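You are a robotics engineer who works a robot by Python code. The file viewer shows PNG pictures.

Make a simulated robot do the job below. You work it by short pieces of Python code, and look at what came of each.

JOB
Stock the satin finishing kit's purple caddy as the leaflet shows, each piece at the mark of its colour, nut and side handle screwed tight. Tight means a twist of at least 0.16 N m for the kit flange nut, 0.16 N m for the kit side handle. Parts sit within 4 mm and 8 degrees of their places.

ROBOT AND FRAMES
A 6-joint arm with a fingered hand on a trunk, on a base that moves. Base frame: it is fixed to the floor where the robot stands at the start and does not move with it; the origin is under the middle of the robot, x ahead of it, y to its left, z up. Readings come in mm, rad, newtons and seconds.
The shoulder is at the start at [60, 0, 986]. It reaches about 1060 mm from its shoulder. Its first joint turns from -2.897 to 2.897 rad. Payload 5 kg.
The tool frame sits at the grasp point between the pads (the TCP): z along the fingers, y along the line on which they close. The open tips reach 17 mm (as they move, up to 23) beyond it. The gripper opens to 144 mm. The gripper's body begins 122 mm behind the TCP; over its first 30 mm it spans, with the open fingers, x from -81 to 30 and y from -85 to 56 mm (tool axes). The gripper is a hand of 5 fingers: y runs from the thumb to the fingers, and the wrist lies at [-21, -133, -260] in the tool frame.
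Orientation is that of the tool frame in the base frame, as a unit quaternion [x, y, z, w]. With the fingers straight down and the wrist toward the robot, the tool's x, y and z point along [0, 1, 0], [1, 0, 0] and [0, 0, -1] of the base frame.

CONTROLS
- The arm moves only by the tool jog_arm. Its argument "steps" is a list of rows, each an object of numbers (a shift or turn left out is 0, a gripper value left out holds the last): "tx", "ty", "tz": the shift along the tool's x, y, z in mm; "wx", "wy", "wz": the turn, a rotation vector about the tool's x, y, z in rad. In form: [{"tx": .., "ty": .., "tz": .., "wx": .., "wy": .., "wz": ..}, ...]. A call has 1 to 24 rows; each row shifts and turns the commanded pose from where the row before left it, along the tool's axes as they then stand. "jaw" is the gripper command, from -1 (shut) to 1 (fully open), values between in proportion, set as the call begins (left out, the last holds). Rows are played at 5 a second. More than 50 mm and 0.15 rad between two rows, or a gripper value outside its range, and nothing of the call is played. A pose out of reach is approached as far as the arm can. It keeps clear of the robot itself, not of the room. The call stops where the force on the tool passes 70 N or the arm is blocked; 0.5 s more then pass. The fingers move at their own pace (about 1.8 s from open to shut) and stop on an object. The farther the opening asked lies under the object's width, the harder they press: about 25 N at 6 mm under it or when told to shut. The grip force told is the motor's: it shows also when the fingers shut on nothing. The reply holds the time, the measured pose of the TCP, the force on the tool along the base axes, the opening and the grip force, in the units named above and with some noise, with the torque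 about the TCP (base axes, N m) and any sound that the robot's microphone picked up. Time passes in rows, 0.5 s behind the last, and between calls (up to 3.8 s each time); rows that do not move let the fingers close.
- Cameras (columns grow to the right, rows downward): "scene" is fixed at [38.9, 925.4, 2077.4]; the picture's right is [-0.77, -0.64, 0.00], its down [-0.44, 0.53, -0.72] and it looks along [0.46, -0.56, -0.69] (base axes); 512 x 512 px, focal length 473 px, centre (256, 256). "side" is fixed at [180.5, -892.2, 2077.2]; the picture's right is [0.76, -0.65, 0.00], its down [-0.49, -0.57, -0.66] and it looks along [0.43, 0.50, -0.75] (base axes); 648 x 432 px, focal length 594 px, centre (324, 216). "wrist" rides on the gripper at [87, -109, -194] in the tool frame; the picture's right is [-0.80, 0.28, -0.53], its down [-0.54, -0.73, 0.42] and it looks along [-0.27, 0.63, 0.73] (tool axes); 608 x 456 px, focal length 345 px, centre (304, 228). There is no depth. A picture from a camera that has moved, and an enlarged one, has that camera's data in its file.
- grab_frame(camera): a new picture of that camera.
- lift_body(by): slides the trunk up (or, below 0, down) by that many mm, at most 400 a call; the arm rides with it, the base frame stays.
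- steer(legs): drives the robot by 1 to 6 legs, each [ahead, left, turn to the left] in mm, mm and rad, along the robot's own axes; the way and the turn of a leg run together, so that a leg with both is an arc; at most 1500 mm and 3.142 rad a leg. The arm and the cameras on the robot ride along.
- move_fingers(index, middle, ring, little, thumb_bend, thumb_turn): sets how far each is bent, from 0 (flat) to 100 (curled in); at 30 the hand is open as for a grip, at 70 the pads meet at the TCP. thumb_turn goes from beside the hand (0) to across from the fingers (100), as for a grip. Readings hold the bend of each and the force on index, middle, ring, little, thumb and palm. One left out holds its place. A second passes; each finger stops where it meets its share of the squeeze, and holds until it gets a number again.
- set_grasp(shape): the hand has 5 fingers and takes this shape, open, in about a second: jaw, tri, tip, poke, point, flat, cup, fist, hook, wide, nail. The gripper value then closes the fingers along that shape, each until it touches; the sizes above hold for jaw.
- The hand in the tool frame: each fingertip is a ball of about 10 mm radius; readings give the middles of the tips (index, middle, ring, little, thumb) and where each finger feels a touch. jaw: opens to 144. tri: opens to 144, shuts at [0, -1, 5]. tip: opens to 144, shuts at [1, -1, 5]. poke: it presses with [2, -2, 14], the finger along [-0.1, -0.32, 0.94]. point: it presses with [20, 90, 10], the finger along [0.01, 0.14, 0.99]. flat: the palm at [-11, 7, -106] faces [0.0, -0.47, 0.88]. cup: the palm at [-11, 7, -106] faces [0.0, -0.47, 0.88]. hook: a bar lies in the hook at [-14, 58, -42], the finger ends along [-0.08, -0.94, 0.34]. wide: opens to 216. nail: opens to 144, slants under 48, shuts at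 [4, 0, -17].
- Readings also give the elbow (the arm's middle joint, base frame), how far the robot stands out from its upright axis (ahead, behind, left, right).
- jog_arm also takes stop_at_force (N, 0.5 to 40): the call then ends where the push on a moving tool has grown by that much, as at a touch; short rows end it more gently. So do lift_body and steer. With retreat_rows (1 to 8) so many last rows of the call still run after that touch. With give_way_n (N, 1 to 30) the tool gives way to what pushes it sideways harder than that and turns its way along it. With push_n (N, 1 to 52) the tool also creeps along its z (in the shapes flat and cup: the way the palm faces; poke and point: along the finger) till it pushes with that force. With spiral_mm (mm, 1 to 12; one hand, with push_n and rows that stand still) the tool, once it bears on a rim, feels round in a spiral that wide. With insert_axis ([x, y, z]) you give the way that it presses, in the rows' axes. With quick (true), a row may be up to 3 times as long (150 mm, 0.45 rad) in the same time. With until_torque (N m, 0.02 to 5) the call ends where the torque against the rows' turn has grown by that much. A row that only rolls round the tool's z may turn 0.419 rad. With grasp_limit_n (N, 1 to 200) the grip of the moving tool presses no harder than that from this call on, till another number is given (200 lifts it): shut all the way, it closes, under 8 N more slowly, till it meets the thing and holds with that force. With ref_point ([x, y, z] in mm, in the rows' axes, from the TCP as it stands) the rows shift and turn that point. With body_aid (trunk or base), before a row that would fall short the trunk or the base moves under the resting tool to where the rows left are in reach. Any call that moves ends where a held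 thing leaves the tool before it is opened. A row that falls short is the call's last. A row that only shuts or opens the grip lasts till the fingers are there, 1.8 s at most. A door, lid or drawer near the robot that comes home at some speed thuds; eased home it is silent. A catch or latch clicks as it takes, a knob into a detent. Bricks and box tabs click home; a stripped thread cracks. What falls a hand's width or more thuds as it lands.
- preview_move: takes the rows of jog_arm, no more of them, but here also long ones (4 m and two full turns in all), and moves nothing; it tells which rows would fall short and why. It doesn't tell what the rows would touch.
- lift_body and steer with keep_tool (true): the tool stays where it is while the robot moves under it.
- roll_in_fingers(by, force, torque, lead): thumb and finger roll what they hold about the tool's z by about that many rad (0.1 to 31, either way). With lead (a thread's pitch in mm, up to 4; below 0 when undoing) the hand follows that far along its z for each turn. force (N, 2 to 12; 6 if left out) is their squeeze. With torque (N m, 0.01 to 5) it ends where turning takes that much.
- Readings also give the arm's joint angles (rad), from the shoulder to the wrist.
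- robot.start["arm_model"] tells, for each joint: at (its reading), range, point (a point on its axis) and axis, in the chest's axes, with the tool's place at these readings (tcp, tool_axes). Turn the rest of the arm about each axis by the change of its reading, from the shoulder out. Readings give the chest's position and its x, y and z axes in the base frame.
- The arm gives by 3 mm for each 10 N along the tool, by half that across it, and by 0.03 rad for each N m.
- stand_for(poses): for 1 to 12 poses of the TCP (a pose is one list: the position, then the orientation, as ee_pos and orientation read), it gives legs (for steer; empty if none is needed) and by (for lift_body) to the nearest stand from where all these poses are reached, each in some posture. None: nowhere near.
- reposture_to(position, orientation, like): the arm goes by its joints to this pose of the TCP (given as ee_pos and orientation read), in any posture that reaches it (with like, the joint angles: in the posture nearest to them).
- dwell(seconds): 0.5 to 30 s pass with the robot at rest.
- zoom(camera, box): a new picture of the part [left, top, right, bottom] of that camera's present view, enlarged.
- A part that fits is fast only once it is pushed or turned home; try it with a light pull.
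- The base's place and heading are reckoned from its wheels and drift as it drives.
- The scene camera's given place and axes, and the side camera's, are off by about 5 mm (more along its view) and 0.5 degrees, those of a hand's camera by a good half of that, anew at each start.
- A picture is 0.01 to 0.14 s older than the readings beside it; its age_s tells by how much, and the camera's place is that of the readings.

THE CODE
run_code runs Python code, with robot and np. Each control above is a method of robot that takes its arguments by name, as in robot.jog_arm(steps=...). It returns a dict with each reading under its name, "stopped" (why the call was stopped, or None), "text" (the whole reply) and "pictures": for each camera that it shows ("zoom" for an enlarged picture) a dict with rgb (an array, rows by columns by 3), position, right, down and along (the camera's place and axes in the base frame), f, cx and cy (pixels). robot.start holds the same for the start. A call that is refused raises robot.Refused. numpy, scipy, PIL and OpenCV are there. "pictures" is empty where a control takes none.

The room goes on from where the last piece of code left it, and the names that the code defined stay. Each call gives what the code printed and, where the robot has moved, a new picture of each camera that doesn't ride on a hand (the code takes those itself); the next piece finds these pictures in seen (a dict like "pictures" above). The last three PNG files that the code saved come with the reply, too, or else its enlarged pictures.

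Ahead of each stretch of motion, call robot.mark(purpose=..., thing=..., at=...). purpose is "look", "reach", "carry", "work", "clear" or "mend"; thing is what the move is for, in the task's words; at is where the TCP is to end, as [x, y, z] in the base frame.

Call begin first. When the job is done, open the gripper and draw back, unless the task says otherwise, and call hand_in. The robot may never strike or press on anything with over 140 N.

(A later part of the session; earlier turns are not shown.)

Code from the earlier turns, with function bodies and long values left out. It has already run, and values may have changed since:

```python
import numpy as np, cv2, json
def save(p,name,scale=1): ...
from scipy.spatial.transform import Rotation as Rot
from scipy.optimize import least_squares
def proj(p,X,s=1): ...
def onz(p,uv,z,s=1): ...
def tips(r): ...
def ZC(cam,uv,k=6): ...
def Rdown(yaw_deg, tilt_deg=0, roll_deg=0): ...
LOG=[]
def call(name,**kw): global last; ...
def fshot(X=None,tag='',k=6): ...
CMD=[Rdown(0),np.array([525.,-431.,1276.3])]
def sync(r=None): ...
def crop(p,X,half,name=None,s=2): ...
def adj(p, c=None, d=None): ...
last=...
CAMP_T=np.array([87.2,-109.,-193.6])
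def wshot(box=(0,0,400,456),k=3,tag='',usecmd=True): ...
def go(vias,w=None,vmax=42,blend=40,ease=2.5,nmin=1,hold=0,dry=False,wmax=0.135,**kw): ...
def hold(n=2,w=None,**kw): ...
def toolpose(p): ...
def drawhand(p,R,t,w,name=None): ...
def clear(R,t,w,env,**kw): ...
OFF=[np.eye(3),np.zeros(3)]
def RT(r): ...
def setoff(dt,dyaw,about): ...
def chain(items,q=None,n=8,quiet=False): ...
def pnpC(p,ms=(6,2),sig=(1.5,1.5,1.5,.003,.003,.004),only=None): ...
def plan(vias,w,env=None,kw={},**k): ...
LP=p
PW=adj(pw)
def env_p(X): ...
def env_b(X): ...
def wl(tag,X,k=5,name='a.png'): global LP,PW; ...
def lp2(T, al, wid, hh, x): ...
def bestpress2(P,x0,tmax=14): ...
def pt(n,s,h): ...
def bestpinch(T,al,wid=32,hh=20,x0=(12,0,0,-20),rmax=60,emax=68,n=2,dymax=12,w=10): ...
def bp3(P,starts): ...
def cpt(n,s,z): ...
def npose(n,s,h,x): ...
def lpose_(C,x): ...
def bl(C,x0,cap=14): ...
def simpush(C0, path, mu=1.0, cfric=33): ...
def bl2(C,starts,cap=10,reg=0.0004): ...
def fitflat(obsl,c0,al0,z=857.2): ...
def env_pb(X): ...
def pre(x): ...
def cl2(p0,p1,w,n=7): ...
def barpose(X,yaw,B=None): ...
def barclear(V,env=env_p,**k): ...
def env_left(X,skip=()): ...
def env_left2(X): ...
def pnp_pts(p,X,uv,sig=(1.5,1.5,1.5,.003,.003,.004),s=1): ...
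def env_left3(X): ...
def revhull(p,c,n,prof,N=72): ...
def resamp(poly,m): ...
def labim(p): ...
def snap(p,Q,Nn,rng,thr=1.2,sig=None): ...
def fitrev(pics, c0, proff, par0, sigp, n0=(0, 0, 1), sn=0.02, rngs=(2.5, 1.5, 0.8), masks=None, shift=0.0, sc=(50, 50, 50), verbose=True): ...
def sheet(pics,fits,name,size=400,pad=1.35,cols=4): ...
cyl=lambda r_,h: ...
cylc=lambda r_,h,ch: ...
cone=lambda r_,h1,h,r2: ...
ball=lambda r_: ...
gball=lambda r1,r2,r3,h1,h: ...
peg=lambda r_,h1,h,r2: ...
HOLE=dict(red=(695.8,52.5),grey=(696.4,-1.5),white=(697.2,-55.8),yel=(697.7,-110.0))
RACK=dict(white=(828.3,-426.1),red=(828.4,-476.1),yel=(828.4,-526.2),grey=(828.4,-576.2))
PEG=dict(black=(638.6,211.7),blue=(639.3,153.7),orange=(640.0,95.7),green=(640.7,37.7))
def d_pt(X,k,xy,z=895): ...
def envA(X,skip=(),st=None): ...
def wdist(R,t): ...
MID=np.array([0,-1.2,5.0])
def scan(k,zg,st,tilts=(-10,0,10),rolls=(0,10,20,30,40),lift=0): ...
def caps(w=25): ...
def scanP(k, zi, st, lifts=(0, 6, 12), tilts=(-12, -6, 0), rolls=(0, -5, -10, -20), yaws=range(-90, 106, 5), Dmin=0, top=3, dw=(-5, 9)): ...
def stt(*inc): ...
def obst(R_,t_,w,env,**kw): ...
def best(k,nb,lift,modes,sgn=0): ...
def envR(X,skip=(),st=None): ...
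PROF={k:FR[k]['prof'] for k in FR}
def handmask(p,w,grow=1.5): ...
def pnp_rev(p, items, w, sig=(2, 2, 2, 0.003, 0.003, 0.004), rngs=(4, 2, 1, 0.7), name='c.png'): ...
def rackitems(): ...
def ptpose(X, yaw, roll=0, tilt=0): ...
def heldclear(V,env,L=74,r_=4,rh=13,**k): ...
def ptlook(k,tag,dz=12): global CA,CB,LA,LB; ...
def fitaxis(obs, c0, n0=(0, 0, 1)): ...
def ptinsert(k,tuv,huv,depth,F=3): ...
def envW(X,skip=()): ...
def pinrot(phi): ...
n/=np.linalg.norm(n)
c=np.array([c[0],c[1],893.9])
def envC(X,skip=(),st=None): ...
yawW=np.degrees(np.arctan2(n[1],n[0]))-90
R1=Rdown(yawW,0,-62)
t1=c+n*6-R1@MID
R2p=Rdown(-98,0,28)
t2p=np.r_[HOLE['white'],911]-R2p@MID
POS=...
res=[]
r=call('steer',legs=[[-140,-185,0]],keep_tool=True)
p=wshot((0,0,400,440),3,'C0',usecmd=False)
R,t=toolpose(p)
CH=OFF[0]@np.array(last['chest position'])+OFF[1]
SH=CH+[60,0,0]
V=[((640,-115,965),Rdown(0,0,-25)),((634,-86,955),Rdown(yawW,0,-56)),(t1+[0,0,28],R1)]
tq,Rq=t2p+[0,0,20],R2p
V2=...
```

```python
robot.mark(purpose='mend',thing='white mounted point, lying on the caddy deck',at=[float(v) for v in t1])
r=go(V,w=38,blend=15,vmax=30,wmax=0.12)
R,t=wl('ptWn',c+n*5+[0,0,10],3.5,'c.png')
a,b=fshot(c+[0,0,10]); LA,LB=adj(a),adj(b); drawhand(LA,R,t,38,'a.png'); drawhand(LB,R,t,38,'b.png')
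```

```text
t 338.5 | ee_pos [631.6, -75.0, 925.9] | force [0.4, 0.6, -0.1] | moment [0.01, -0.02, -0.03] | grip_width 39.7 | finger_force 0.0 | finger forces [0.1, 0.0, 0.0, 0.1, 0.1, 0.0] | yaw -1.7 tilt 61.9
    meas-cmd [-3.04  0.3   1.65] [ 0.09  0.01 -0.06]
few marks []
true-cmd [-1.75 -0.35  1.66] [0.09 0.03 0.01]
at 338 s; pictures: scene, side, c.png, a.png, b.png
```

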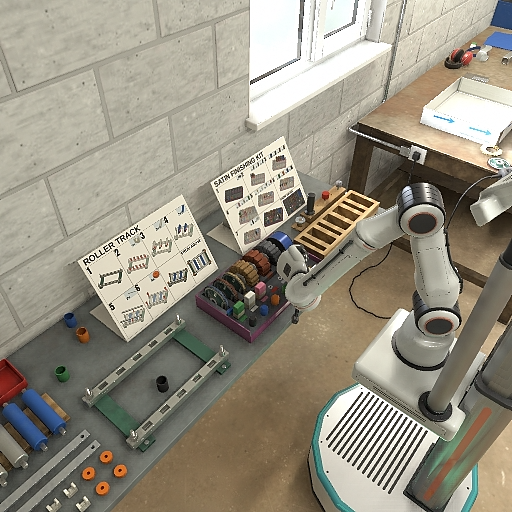

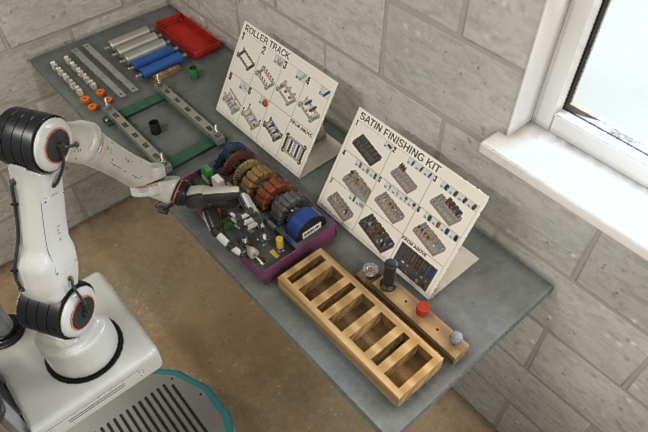

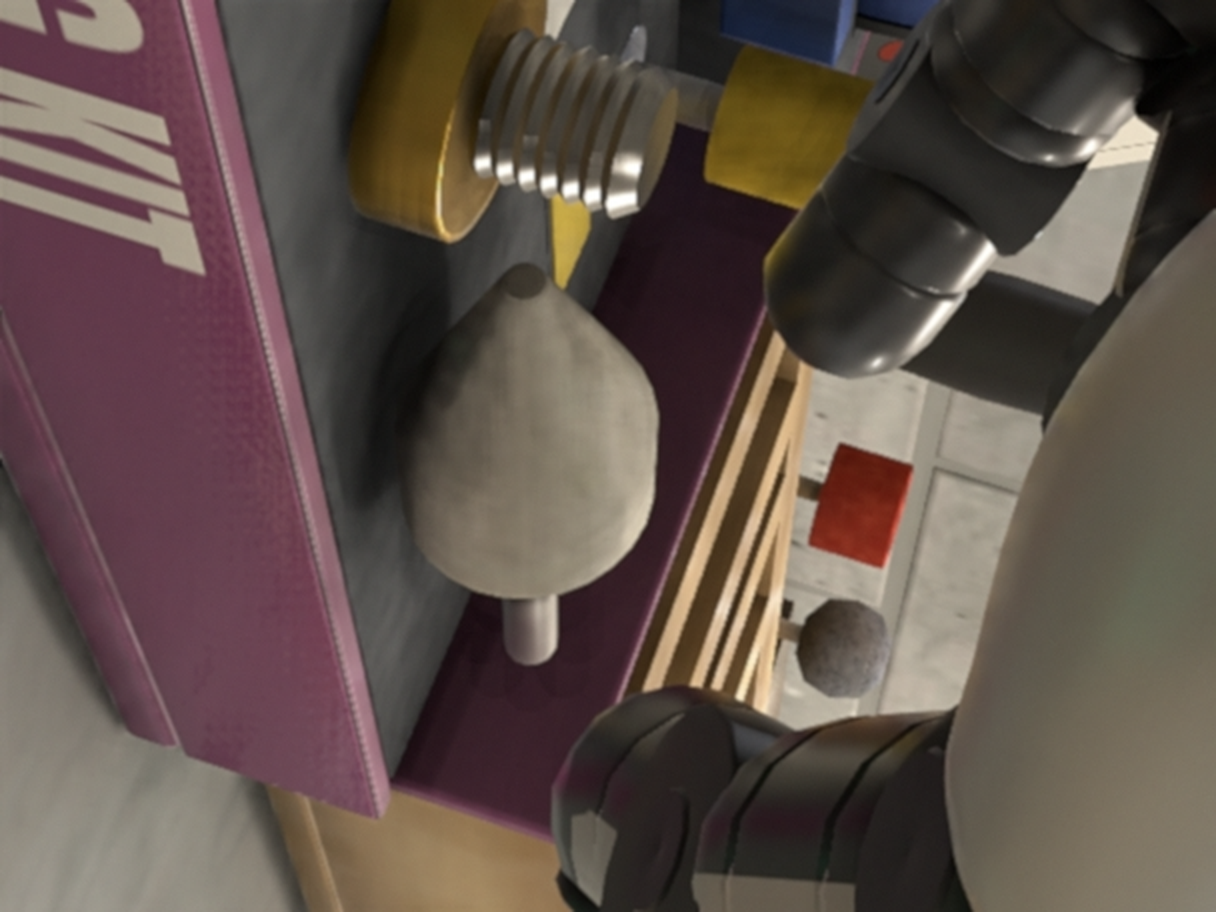

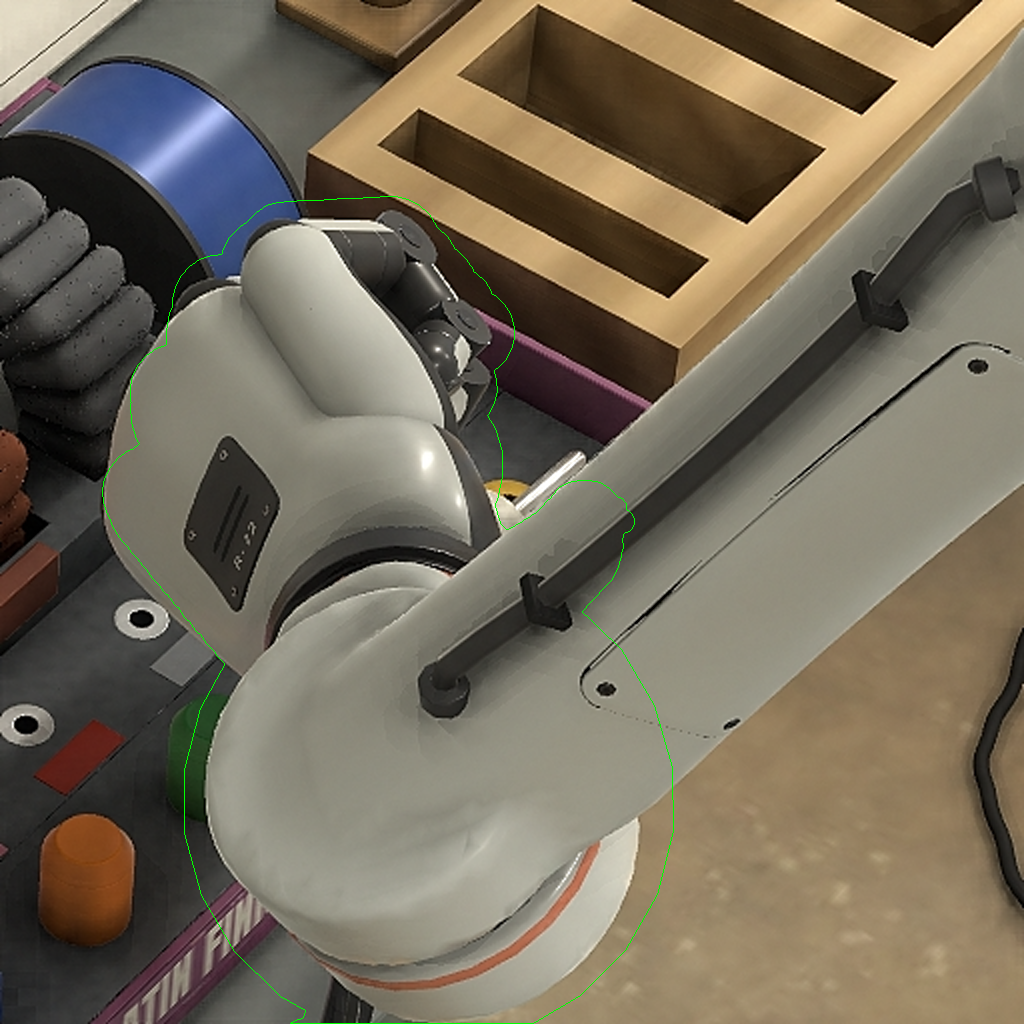

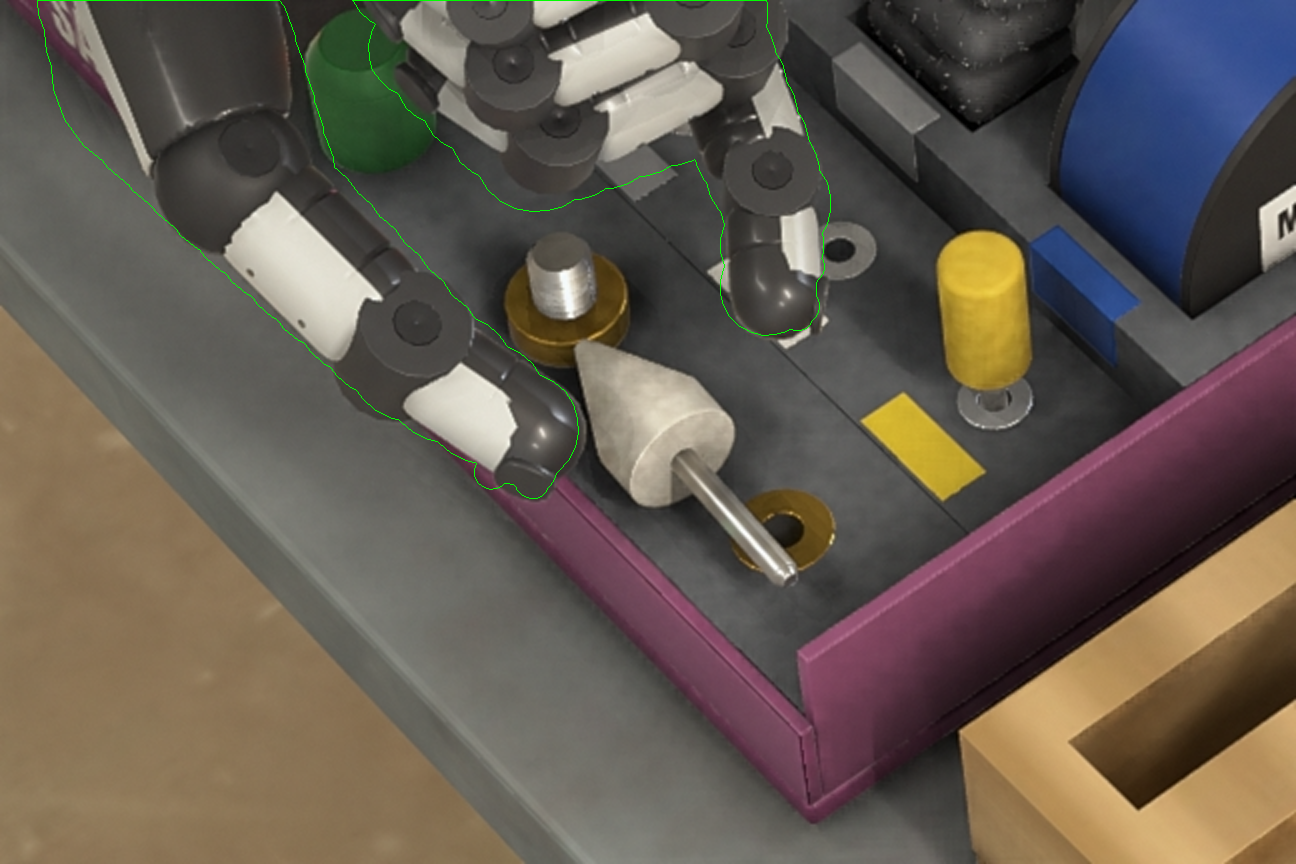

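```python
def pnp_rev(p,items,w,sig=(2,2,2,.003,.003,.004),rngs=(4,2,1,0.7),name='c.png'):
    # pose of a wrist picture from the outlines of known solids: items = [(foot, profile[, axis])]
    items=[(it[0],it[1],it[2] if len(it)>2 else (0,0,1)) for it in items]
    d=np.zeros(6) if p.get('d') is None else p['d'].copy(); p['d']=d; labim(p); mk=handmask(p,w)
    for rg in rngs:
        q=adj(p,None,d); ob=[]; pp=[]
        for c,pr,ax in items:
            ppm=q['f']/((np.array(c)-q['position'])@q['along']); Q,Nn=resamp(revhull(q,c,ax,pr)[0],60); U,ok=snap(q,Q,Nn,max(rg*ppm,2)); ok&=mk(U); ob.append(U[ok]); pp.append(ppm)
        def f(d):
            q=adj(p,None,d); o=[d/np.array(sig)]
            for (c,pr,ax),U,ppm in zip(items,ob,pp):
                if len(U): eq=revhull(q,c,ax,pr)[1]; o.append((U@eq[:,:2].T+eq[:,2]).max(1)/ppm/0.5)
            return np.concatenate(o)
        s=least_squares(f,d,loss='cauchy',x_scale=np.array(sig),max_nfev=25); d=s.x
    p['d']=d; q=adj(p); print('d',d[:3],np.degrees(d[3:]),'pts',[len(u) for u in ob],'med',np.median(np.abs(s.fun[6:]))*0.5)
    R,t=toolpose(p); print('true-cmd',t-CMD[1],np.degrees(Rot.from_matrix(R@CMD[0].T).as_rotvec()))
    if name:
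        im=np.ascontiguousarray(p['rgb']).copy()
        for (c,pr,ax),U in zip(items,ob):
            cv2.polylines(im,[((revhull(q,c,ax,pr)[0]-0.5)*8).round().astype(np.int32)],True,(0,255,255),1,cv2.LINE_AA,3)
            for u in U: cv2.circle(im,tuple(u.astype(int).tolist()),1,(255,0,255),-1)
        save(im,name)
    return R,t
F2=fitrev([LB],c,lambda:PROF['white'],(),(),n0=n,sn=0.02,rngs=(2,1,0.7),sc=(2,2,0.1))
ITW=lambda:[(c,PROF['white'],n),((697.6,-109.2,894.8),PROF['yel'])]+rackitems()
R,t=pnp_rev(LP,ITW(),39); STUDPIC=[adj(LP),PW]
Rr,tr=RT(last); T=(tips(last)-tr)@Rr@R.T+t; print(T[[0,4]],proj(LB,T[[0,4]],2)); print(onz(LB,(775,290),T[0,2],2),onz(LB,(533,437),T[4,2],2))
```

```text
c [632.94 -88.2  893.9 ] n [0.04 1.   0.01] par [] shifts  pts [58] med 0.06549365404902405
d [ 1.6   3.16 -2.29] [ 0.05 -0.26 -0.13] pts [56, 41, 37, 60] med 0.15062330149501874
true-cmd [-0.58  2.59 -0.36] [ 0.14 -0.23 -0.12]
[[663.63 -80.54 920.21]
 [602.28 -77.87 921.73]] [[768.34 282.73]
 [518.11 422.9 ]]
[663.44 -83.15 920.21] [602.41 -82.98 921.73]
at 338 s; pictures: c.png
```

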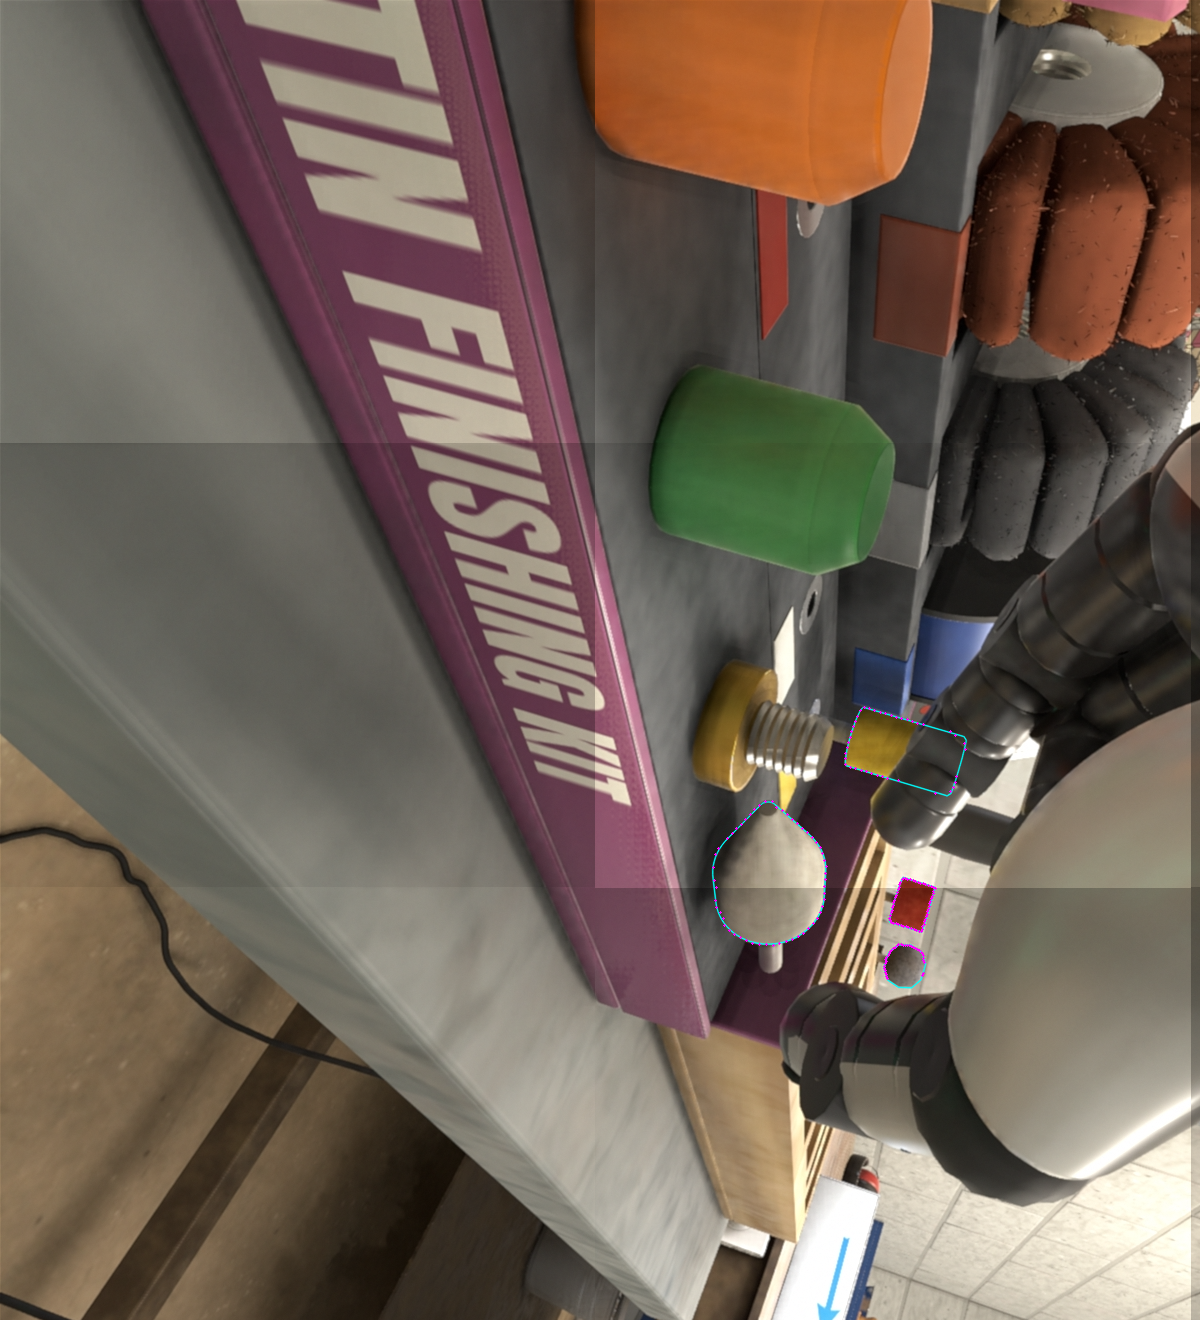

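```python
PEGP=peg(12.73,23.7,29.7,9.05)
ITW=lambda:[(c,PROF['white'],n),((697.6,-109.2,894.8),PROF['yel']),((*PEG['green'],881.1),PEGP),((*PEG['orange'],881.2),PEGP)]+rackitems()
LP['d']=None; R,t=pnp_rev(LP,ITW(),39,rngs=(4,3,2,1,0.7)); STUDPIC=[adj(LP),PW]
Rr,tr=RT(last); T=(tips(last)-tr)@Rr@R.T+t; print(T[[0,4]],proj(LB,T[[0,4]],2)); drawhand(LB,R,t,39.7,'b.png');
```

```text
d [ 1.83  2.93 -2.32] [ 0.03 -0.23 -0.14] pts [55, 42, 60, 33, 37, 60] med 0.09794445525140252
true-cmd [-0.38  2.34 -0.38] [ 0.13 -0.2  -0.12]
[[663.82 -80.8  920.17]
 [602.47 -78.12 921.72]] [[769.85 283.12]
 [519.6  423.16]]
at 338 s; pictures: c.png, b.png
```

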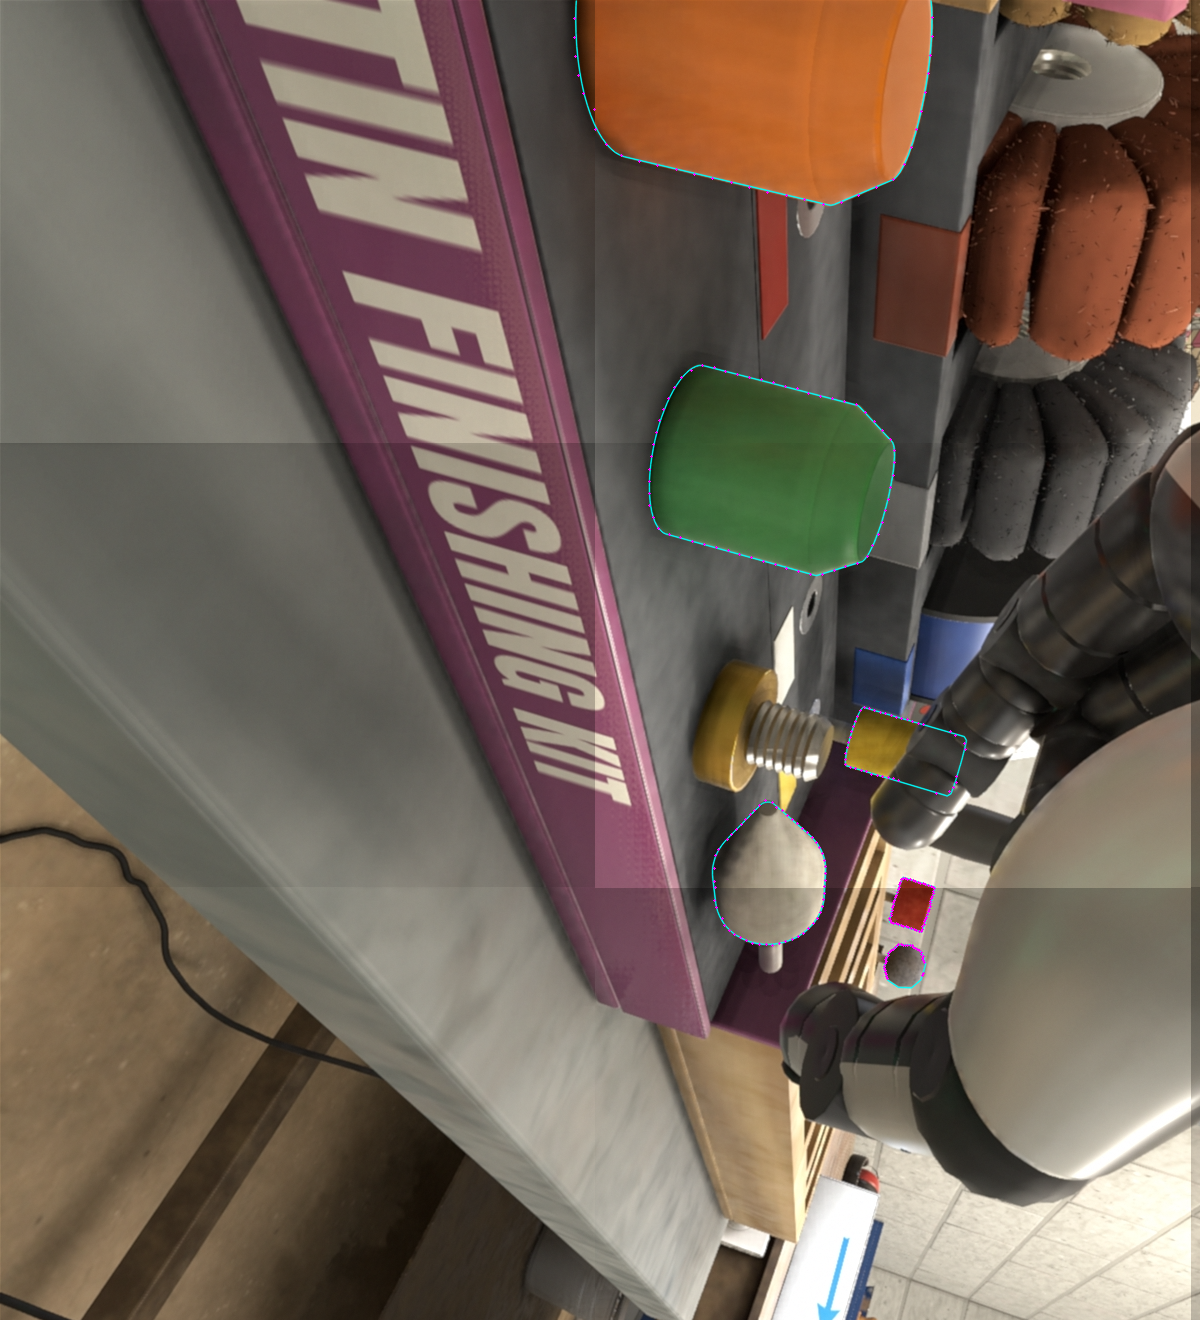

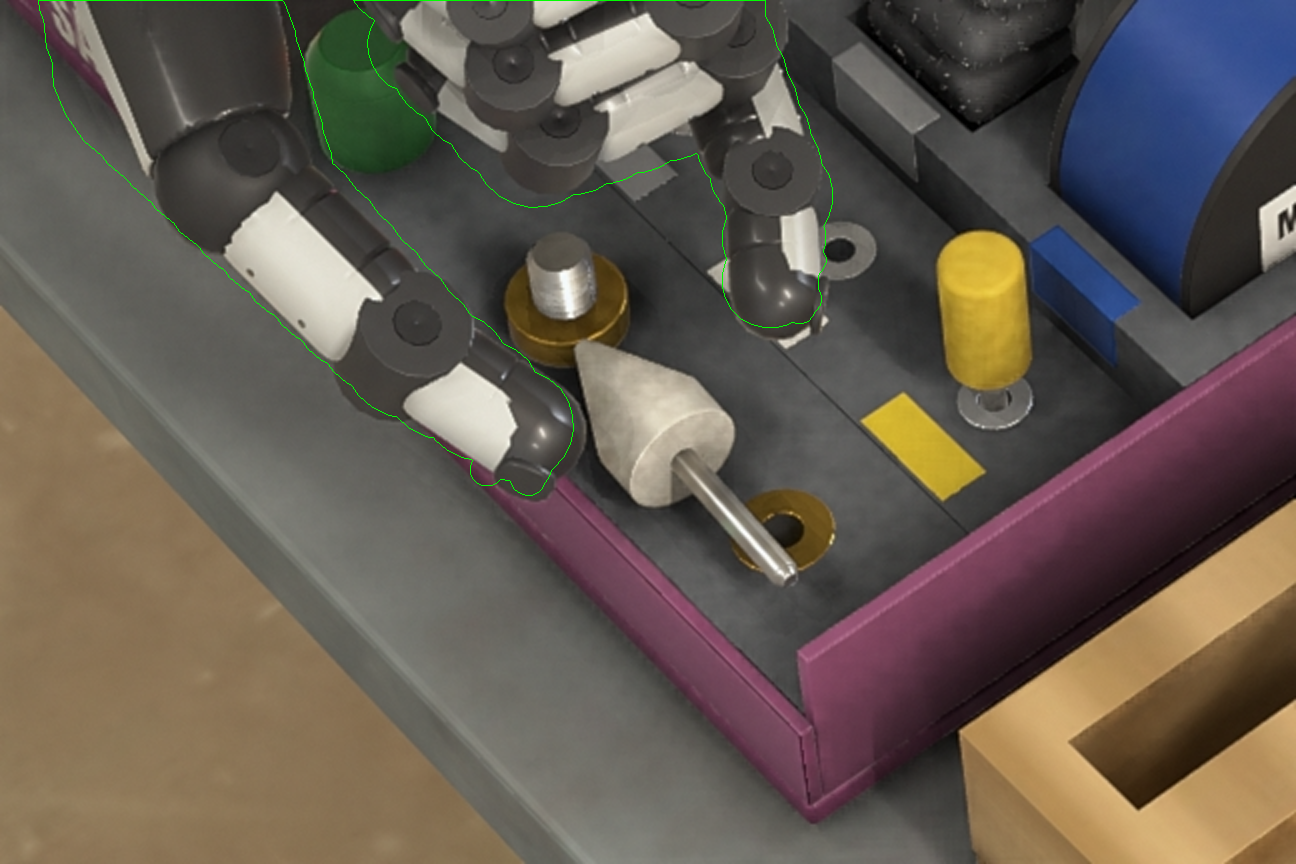

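```python
DZ=2.0
CMD[0],CMD[1]=R,t+R[:,2]*DZ
t1=c+n*6.0+[0,0,0.2]-R1@MID
r=go([(t1,R1)],vmax=5,ease=1,stop_at_force=4); print(r['stopped'])
p=wshot((0,0,400,440),3,'ptWn2',usecmd=False); R,t=pnp_rev(p,ITW(),39,rngs=(4,3,2,1,0.7),name=None); t=t+R[:,2]*DZ
Rr,tr=RT(last); T=(tips(last)-tr)@Rr@R.T+t
for P_ in T[[0,4]]: v=P_-c; print('h',v@n,'radial',np.linalg.norm(v-(v@n)*n),'z',P_[2])
crop(adj(p),c,230,'c.png',2); a,b=fshot(c+[0,0,10]); LA,LB=adj(a),adj(b); drawhand(LB,R,t,39.7,'b.png');
```

```text
t 340.2 | ee_pos [632.5, -76.1, 899.1] | force [0.5, -0.1, 0.2] | moment [0.01, 0.01, 0.01] | grip_width 39.7 | finger_force 0.0 | finger forces [0.1, 0.0, 0.0, 0.0, 0.0, 0.1] | yaw -1.7 tilt 61.9
    meas-cmd [-2.14 -0.8   2.65] [ 0.09  0.01 -0.06]
None
d [ 1.76  2.66 -1.69] [-0.01 -0.05 -0.13] pts [41, 35, 60, 41, 12, 26] med 0.11538086903713547
true-cmd [1.08 2.2  0.35] [ 0.06 -0.04 -0.14]
h 6.030573865427971 radial 32.058054864651226 z 892.0859568909262
h 6.945046823742922 radial 29.392556905687737 z 893.807637409051
at 340 s; pictures: scene, side, c.png, b.png
```

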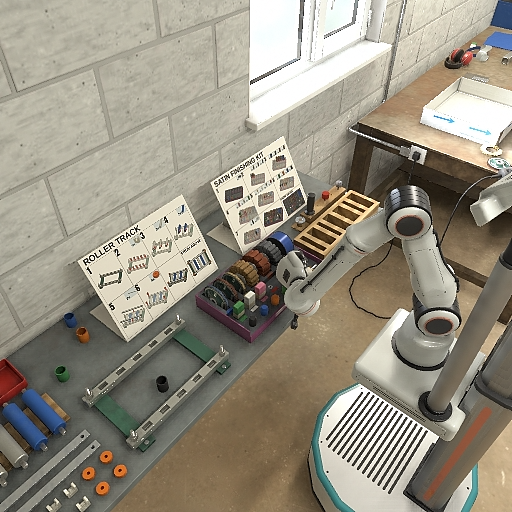

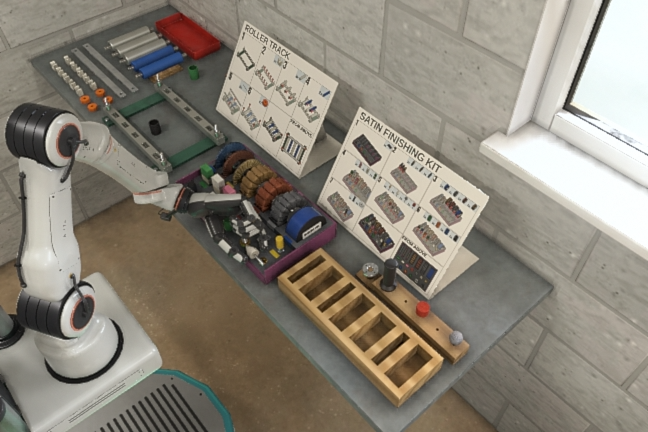

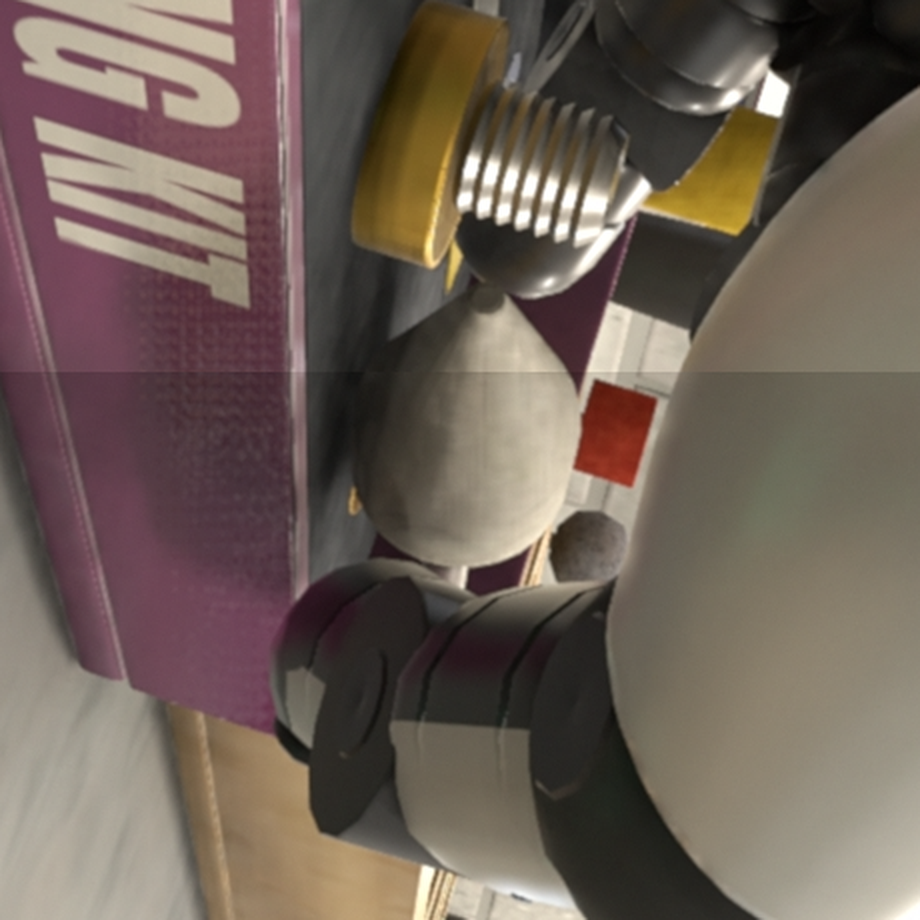

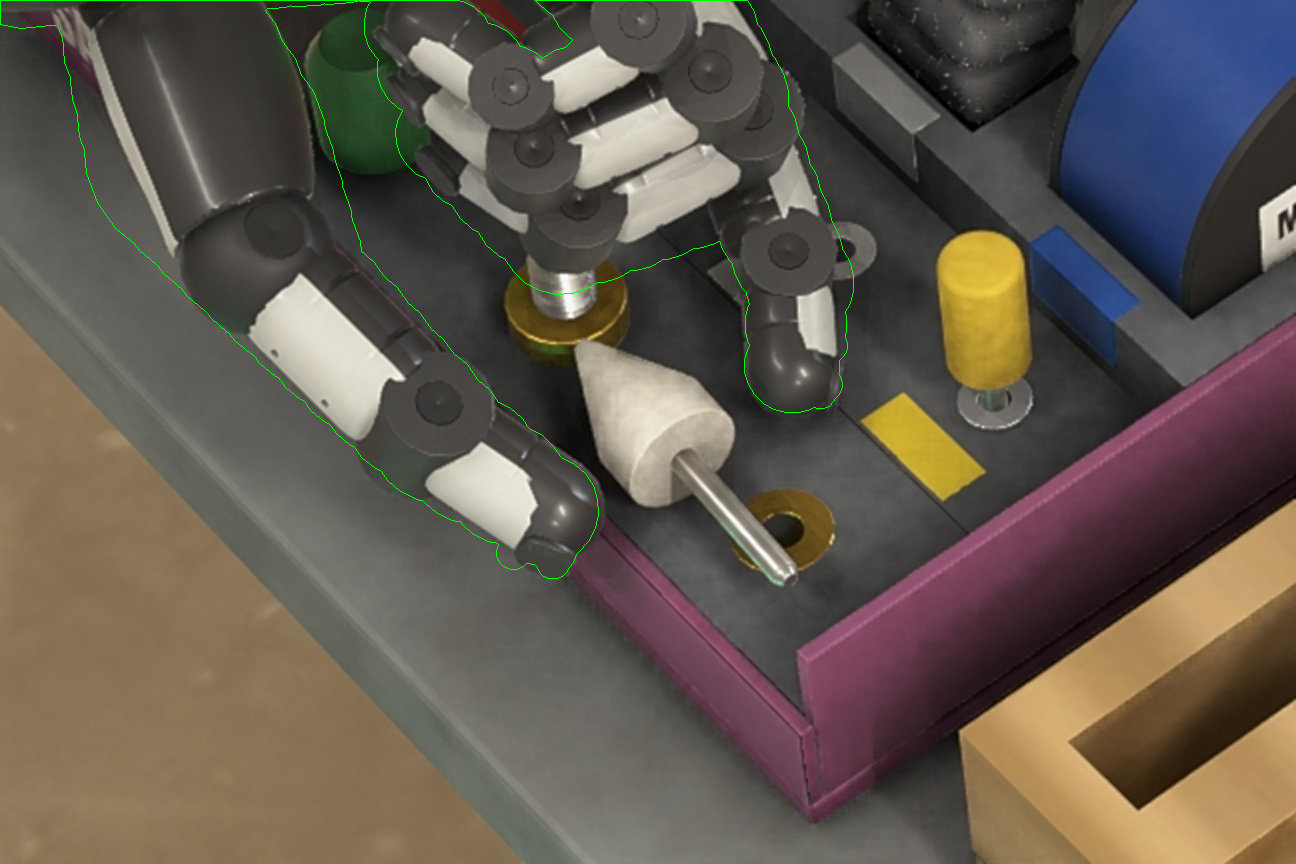

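```python
CMD[0],CMD[1]=R,t
r=hold(2,w=0,grasp_limit_n=10)
if r['finger forces'][0]>5 and r['finger forces'][4]>5 and 19<r['grip_width']<26:
    r=go([(CMD[1]+[0,0,45],None)],vmax=14)
p=wshot((0,0,400,440),3,'ptWn3',usecmd=False); R,t=pnp_rev(p,ITW()[1:],22,rngs=(4,3,2,1,0.7),name=None); q=adj(p)
PW=ZC('wrist',proj(q,t+R@[0,0,12])/3,4.5)
for k_ in('position','right','down','along','tool','d'): PW[k_]=p[k_]
PW=adj(PW); save(PW,'c.png',2)
X=t+R@[-8,0,15]; a,b=fshot(X); LA,LB=adj(a),adj(b); CA=crop(LA,X,128,'a.png',4); CB=crop(LB,X,170,'b.png',3);
```

```text
t 342.1 | ee_pos [632.4, -76.3, 899.1] | force [-0.1, 0.3, -0.5] | moment [0.03, -0.02, -0.01] | grip_width 21.2 | finger_force 10.2 | finger forces [8.9, 0.0, 0.0, 0.1, 8.9, 0.1] | yaw -1.7 tilt 61.9
    mean force: [0.08, 0.1, -0.31] / touch: [[0.5, 13.4, 4.9], -, -, -, [-0.5, -13.3, 3.5]]
t 343.6 | ee_pos [633.1, -74.3, 943.0] | force [-0.4, 1.2, 0.2] | moment [0.01, 0.0, 0.02] | grip_width 20.7 | finger_force 10.0 | finger forces [8.9, 0.0, 0.0, 0.0, 8.8, 0.1] | yaw -1.7 tilt 62.1
    touch: [[0.5, 13.2, 6.1], -, -, -, [-0.1, -12.7, 4.1]]
    meas-cmd [-2.57  0.56  2.14] [-0.18  0.35  0.1 ]
d [ 2.81  1.75 -2.4 ] [-0.02  0.04 -0.16] pts [57, 60, 31, 9, 25] med 0.07826213834916282
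true-cmd [ 0.1   2.19 -0.31] [-0.25  0.4   0.06]
at 344 s; pictures: scene, side, c.png, a.png, b.png
```

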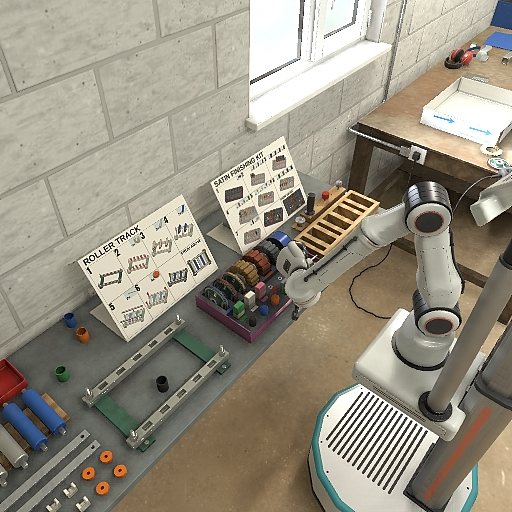

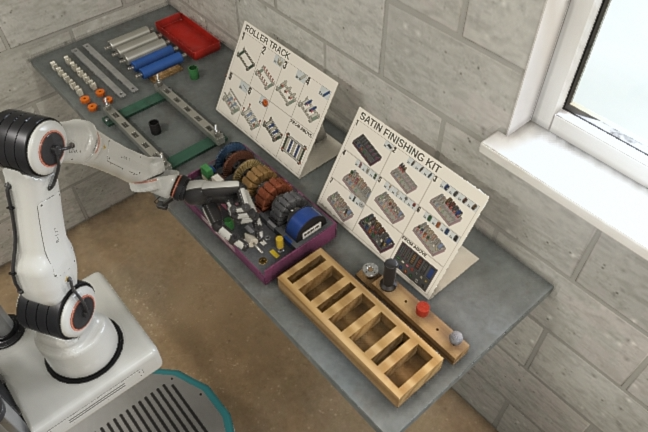

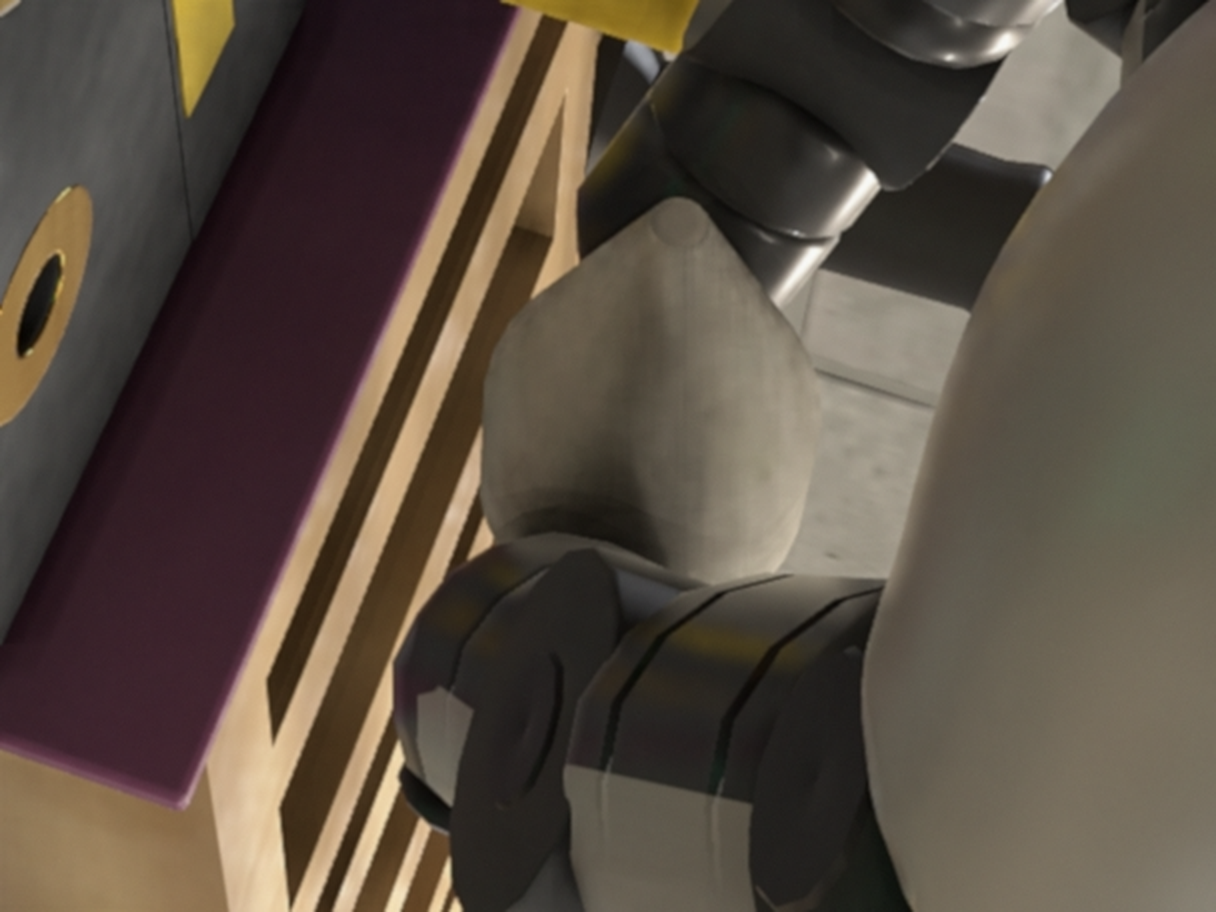

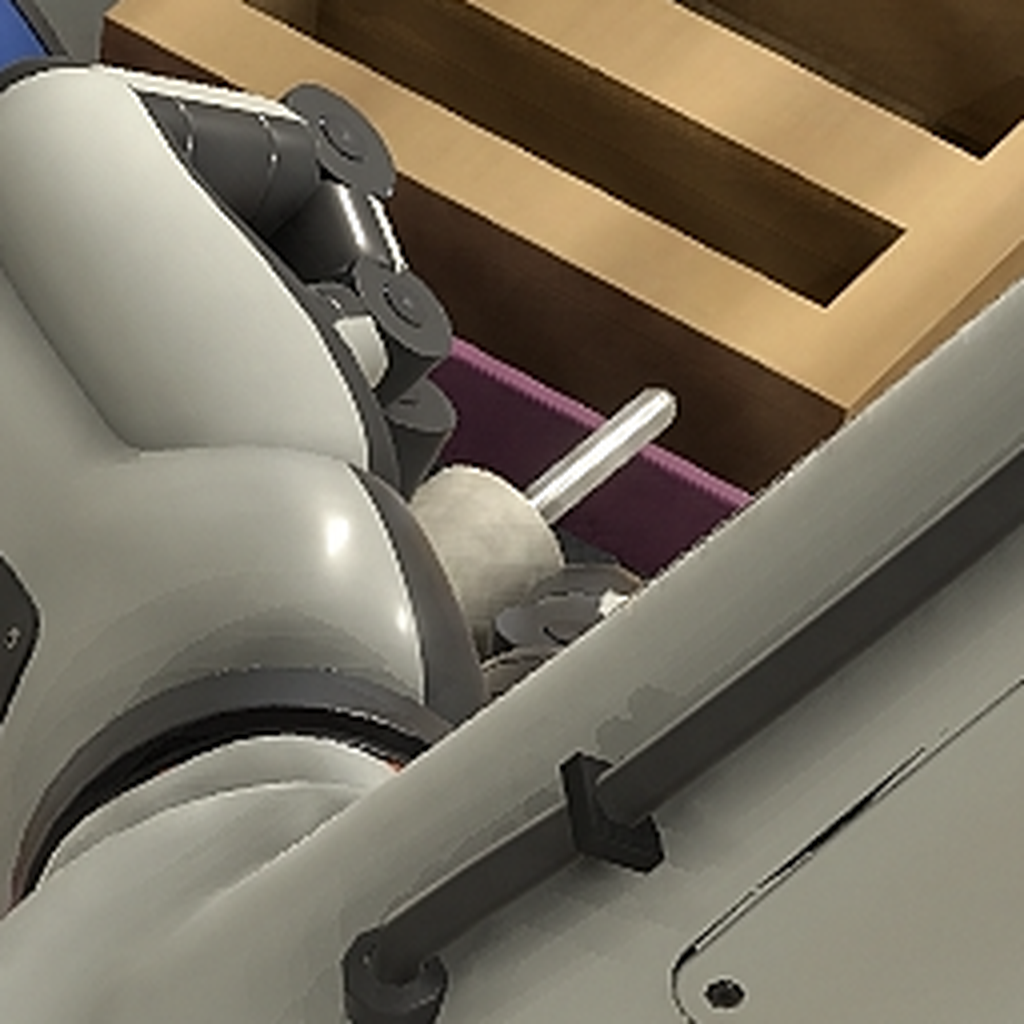

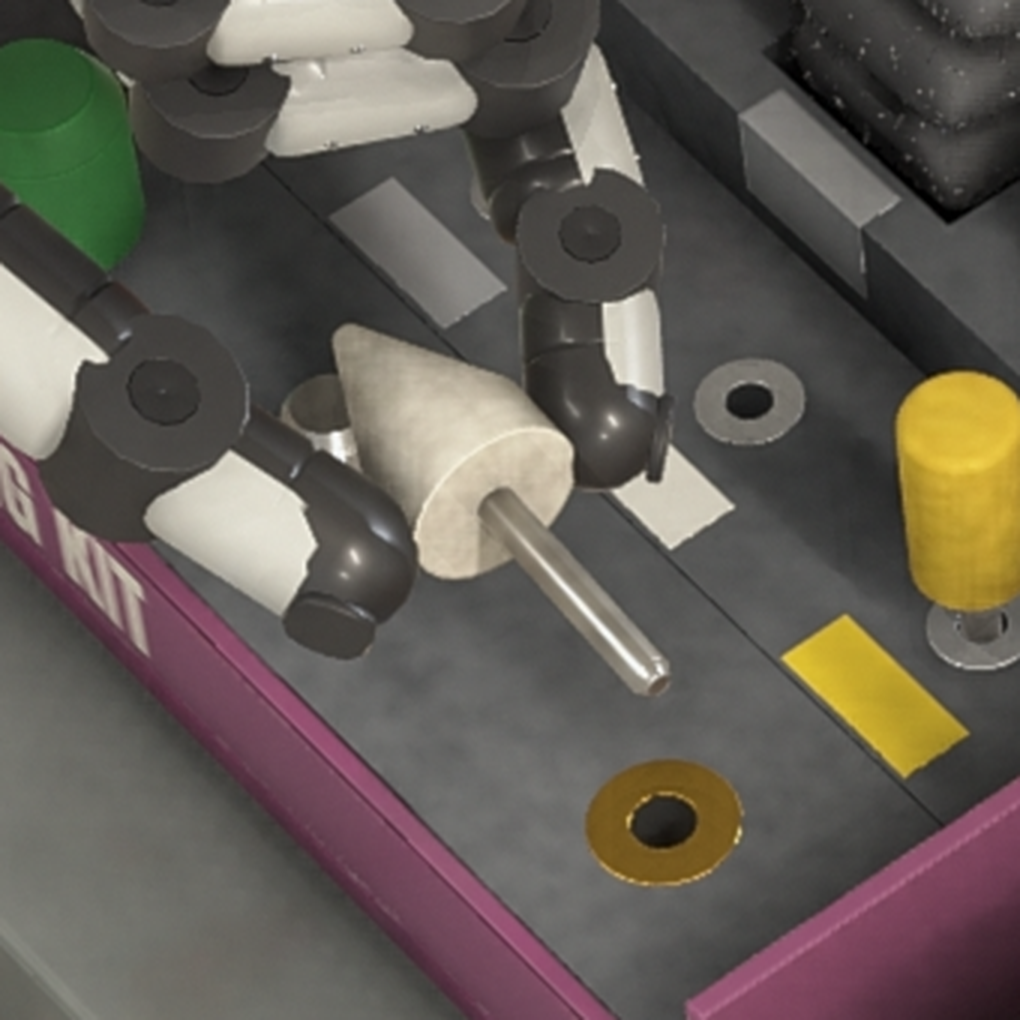

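```python
tip,n2=fitaxis([(CB,3,0,(659,686)),(CA,4,0,(666,399)),(CB,3,39,(493,502)),(PW,2,76.8,(679,223))],t+R@[-20,0,45],n)
F=fitrev([PW,CA,CB],tip+39*n2,lambda:PROF['white'],(),(),n0=n2,sn=0.02,rngs=(1.0,0.7),sc=(1,1,1))
SHK=lambda:[(2.0,0),(3,1.5),(3,39)]
F2=fitrev([CA,CB],tip,SHK,(),(),n0=n2,sn=0.02,rngs=(1.0,0.6),sc=(1,1,1))
sheet([PW,CA,CB],[F],'a.png',400,cols=3); sheet([CA,CB],[F2],'b.png',500,cols=2)
n3=F['c']+F['n']*15-F2['c']; L3=np.linalg.norm(n3)-15; n3/=np.linalg.norm(n3); print(n3,L3)
CMD[0],CMD[1]=R,t; PIN=(R.T@(F2['c']-t),R.T@n3); print(PIN)
def visible(R_,t_,X,w=21):
    P_,Rr_,ID=caps(w); Y=P_@R_.T+t_; out={}
    for nm,o in(('scene',LA['position']),('side',LB['position']),('wrist',t_+R_@CAMP_T)):
        d=o-X; L=np.linalg.norm(d); d=d/L; s=np.clip((Y-X)@d,0,L-60); k=ID<23; out[nm]=round(float((np.linalg.norm(Y-X-s[:,None]*d,axis=1)-Rr_)[k].min()),1)
    return out
for yaw in(-104,-100,-96,-92,-88):
    tp,Rp=ptpose((*HOLE['white'],884),yaw,28); tq=tp-[0,0,16]+Rp[:,2]*DZ
    print(yaw,visible(Rp,tp,np.r_[HOLE['white'],884]),[(lambda c_:(round(float(c_[0]),1),c_[1]))(clear(Rp,tq,w,envC)) for w in(21,(21,35),31)])
```

```text
foot [ 633.3  -127.01  938.96] axis [0.056, 0.998, -0.02] res [-0.5 -0.5 -0.1  0.3  0.7  0.4  0.1  0.2]
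c [635.48 -87.43 937.97] n [ 0.05  1.   -0.01] par [] shifts  pts [51, 32, 60] med 0.09041614641154141
c [ 633.17 -126.66  939.25] n [ 0.06  1.   -0.03] par [] shifts  pts [55, 56] med 0.03201569435243955
[ 0.06  1.   -0.03] 39.318968806574716
(array([-23.05,  -0.92,  46.53]), array([ 0.49,  0.03, -0.87]))
-104 {'scene': -15.8, 'side': 3.6, 'wrist': -9.0} [(3.0, 'top'), (1.7, 'top'), (2.0, 'top')]
-100 {'scene': -14.4, 'side': 4.7, 'wrist': -9.0} [(4.3, 'top'), (3.2, 'top'), (1.3, 'pt_yel')]
-96 {'scene': -8.1, 'side': 6.0, 'wrist': -9.0} [(3.9, 'pt_yel'), (3.9, 'pt_yel'), (-0.4, 'pt_yel')]
-92 {'scene': 1.4, 'side': 3.5, 'wrist': -9.0} [(2.8, 'pt_yel'), (2.8, 'pt_yel'), (-1.9, 'pt_yel')]
-88 {'scene': 9.3, 'side': 1.3, 'wrist': -9.0} [(2.0, 'pt_yel'), (2.0, 'pt_yel'), (-2.9, 'pt_yel')]
at 344 s; pictures: a.png, b.png
```

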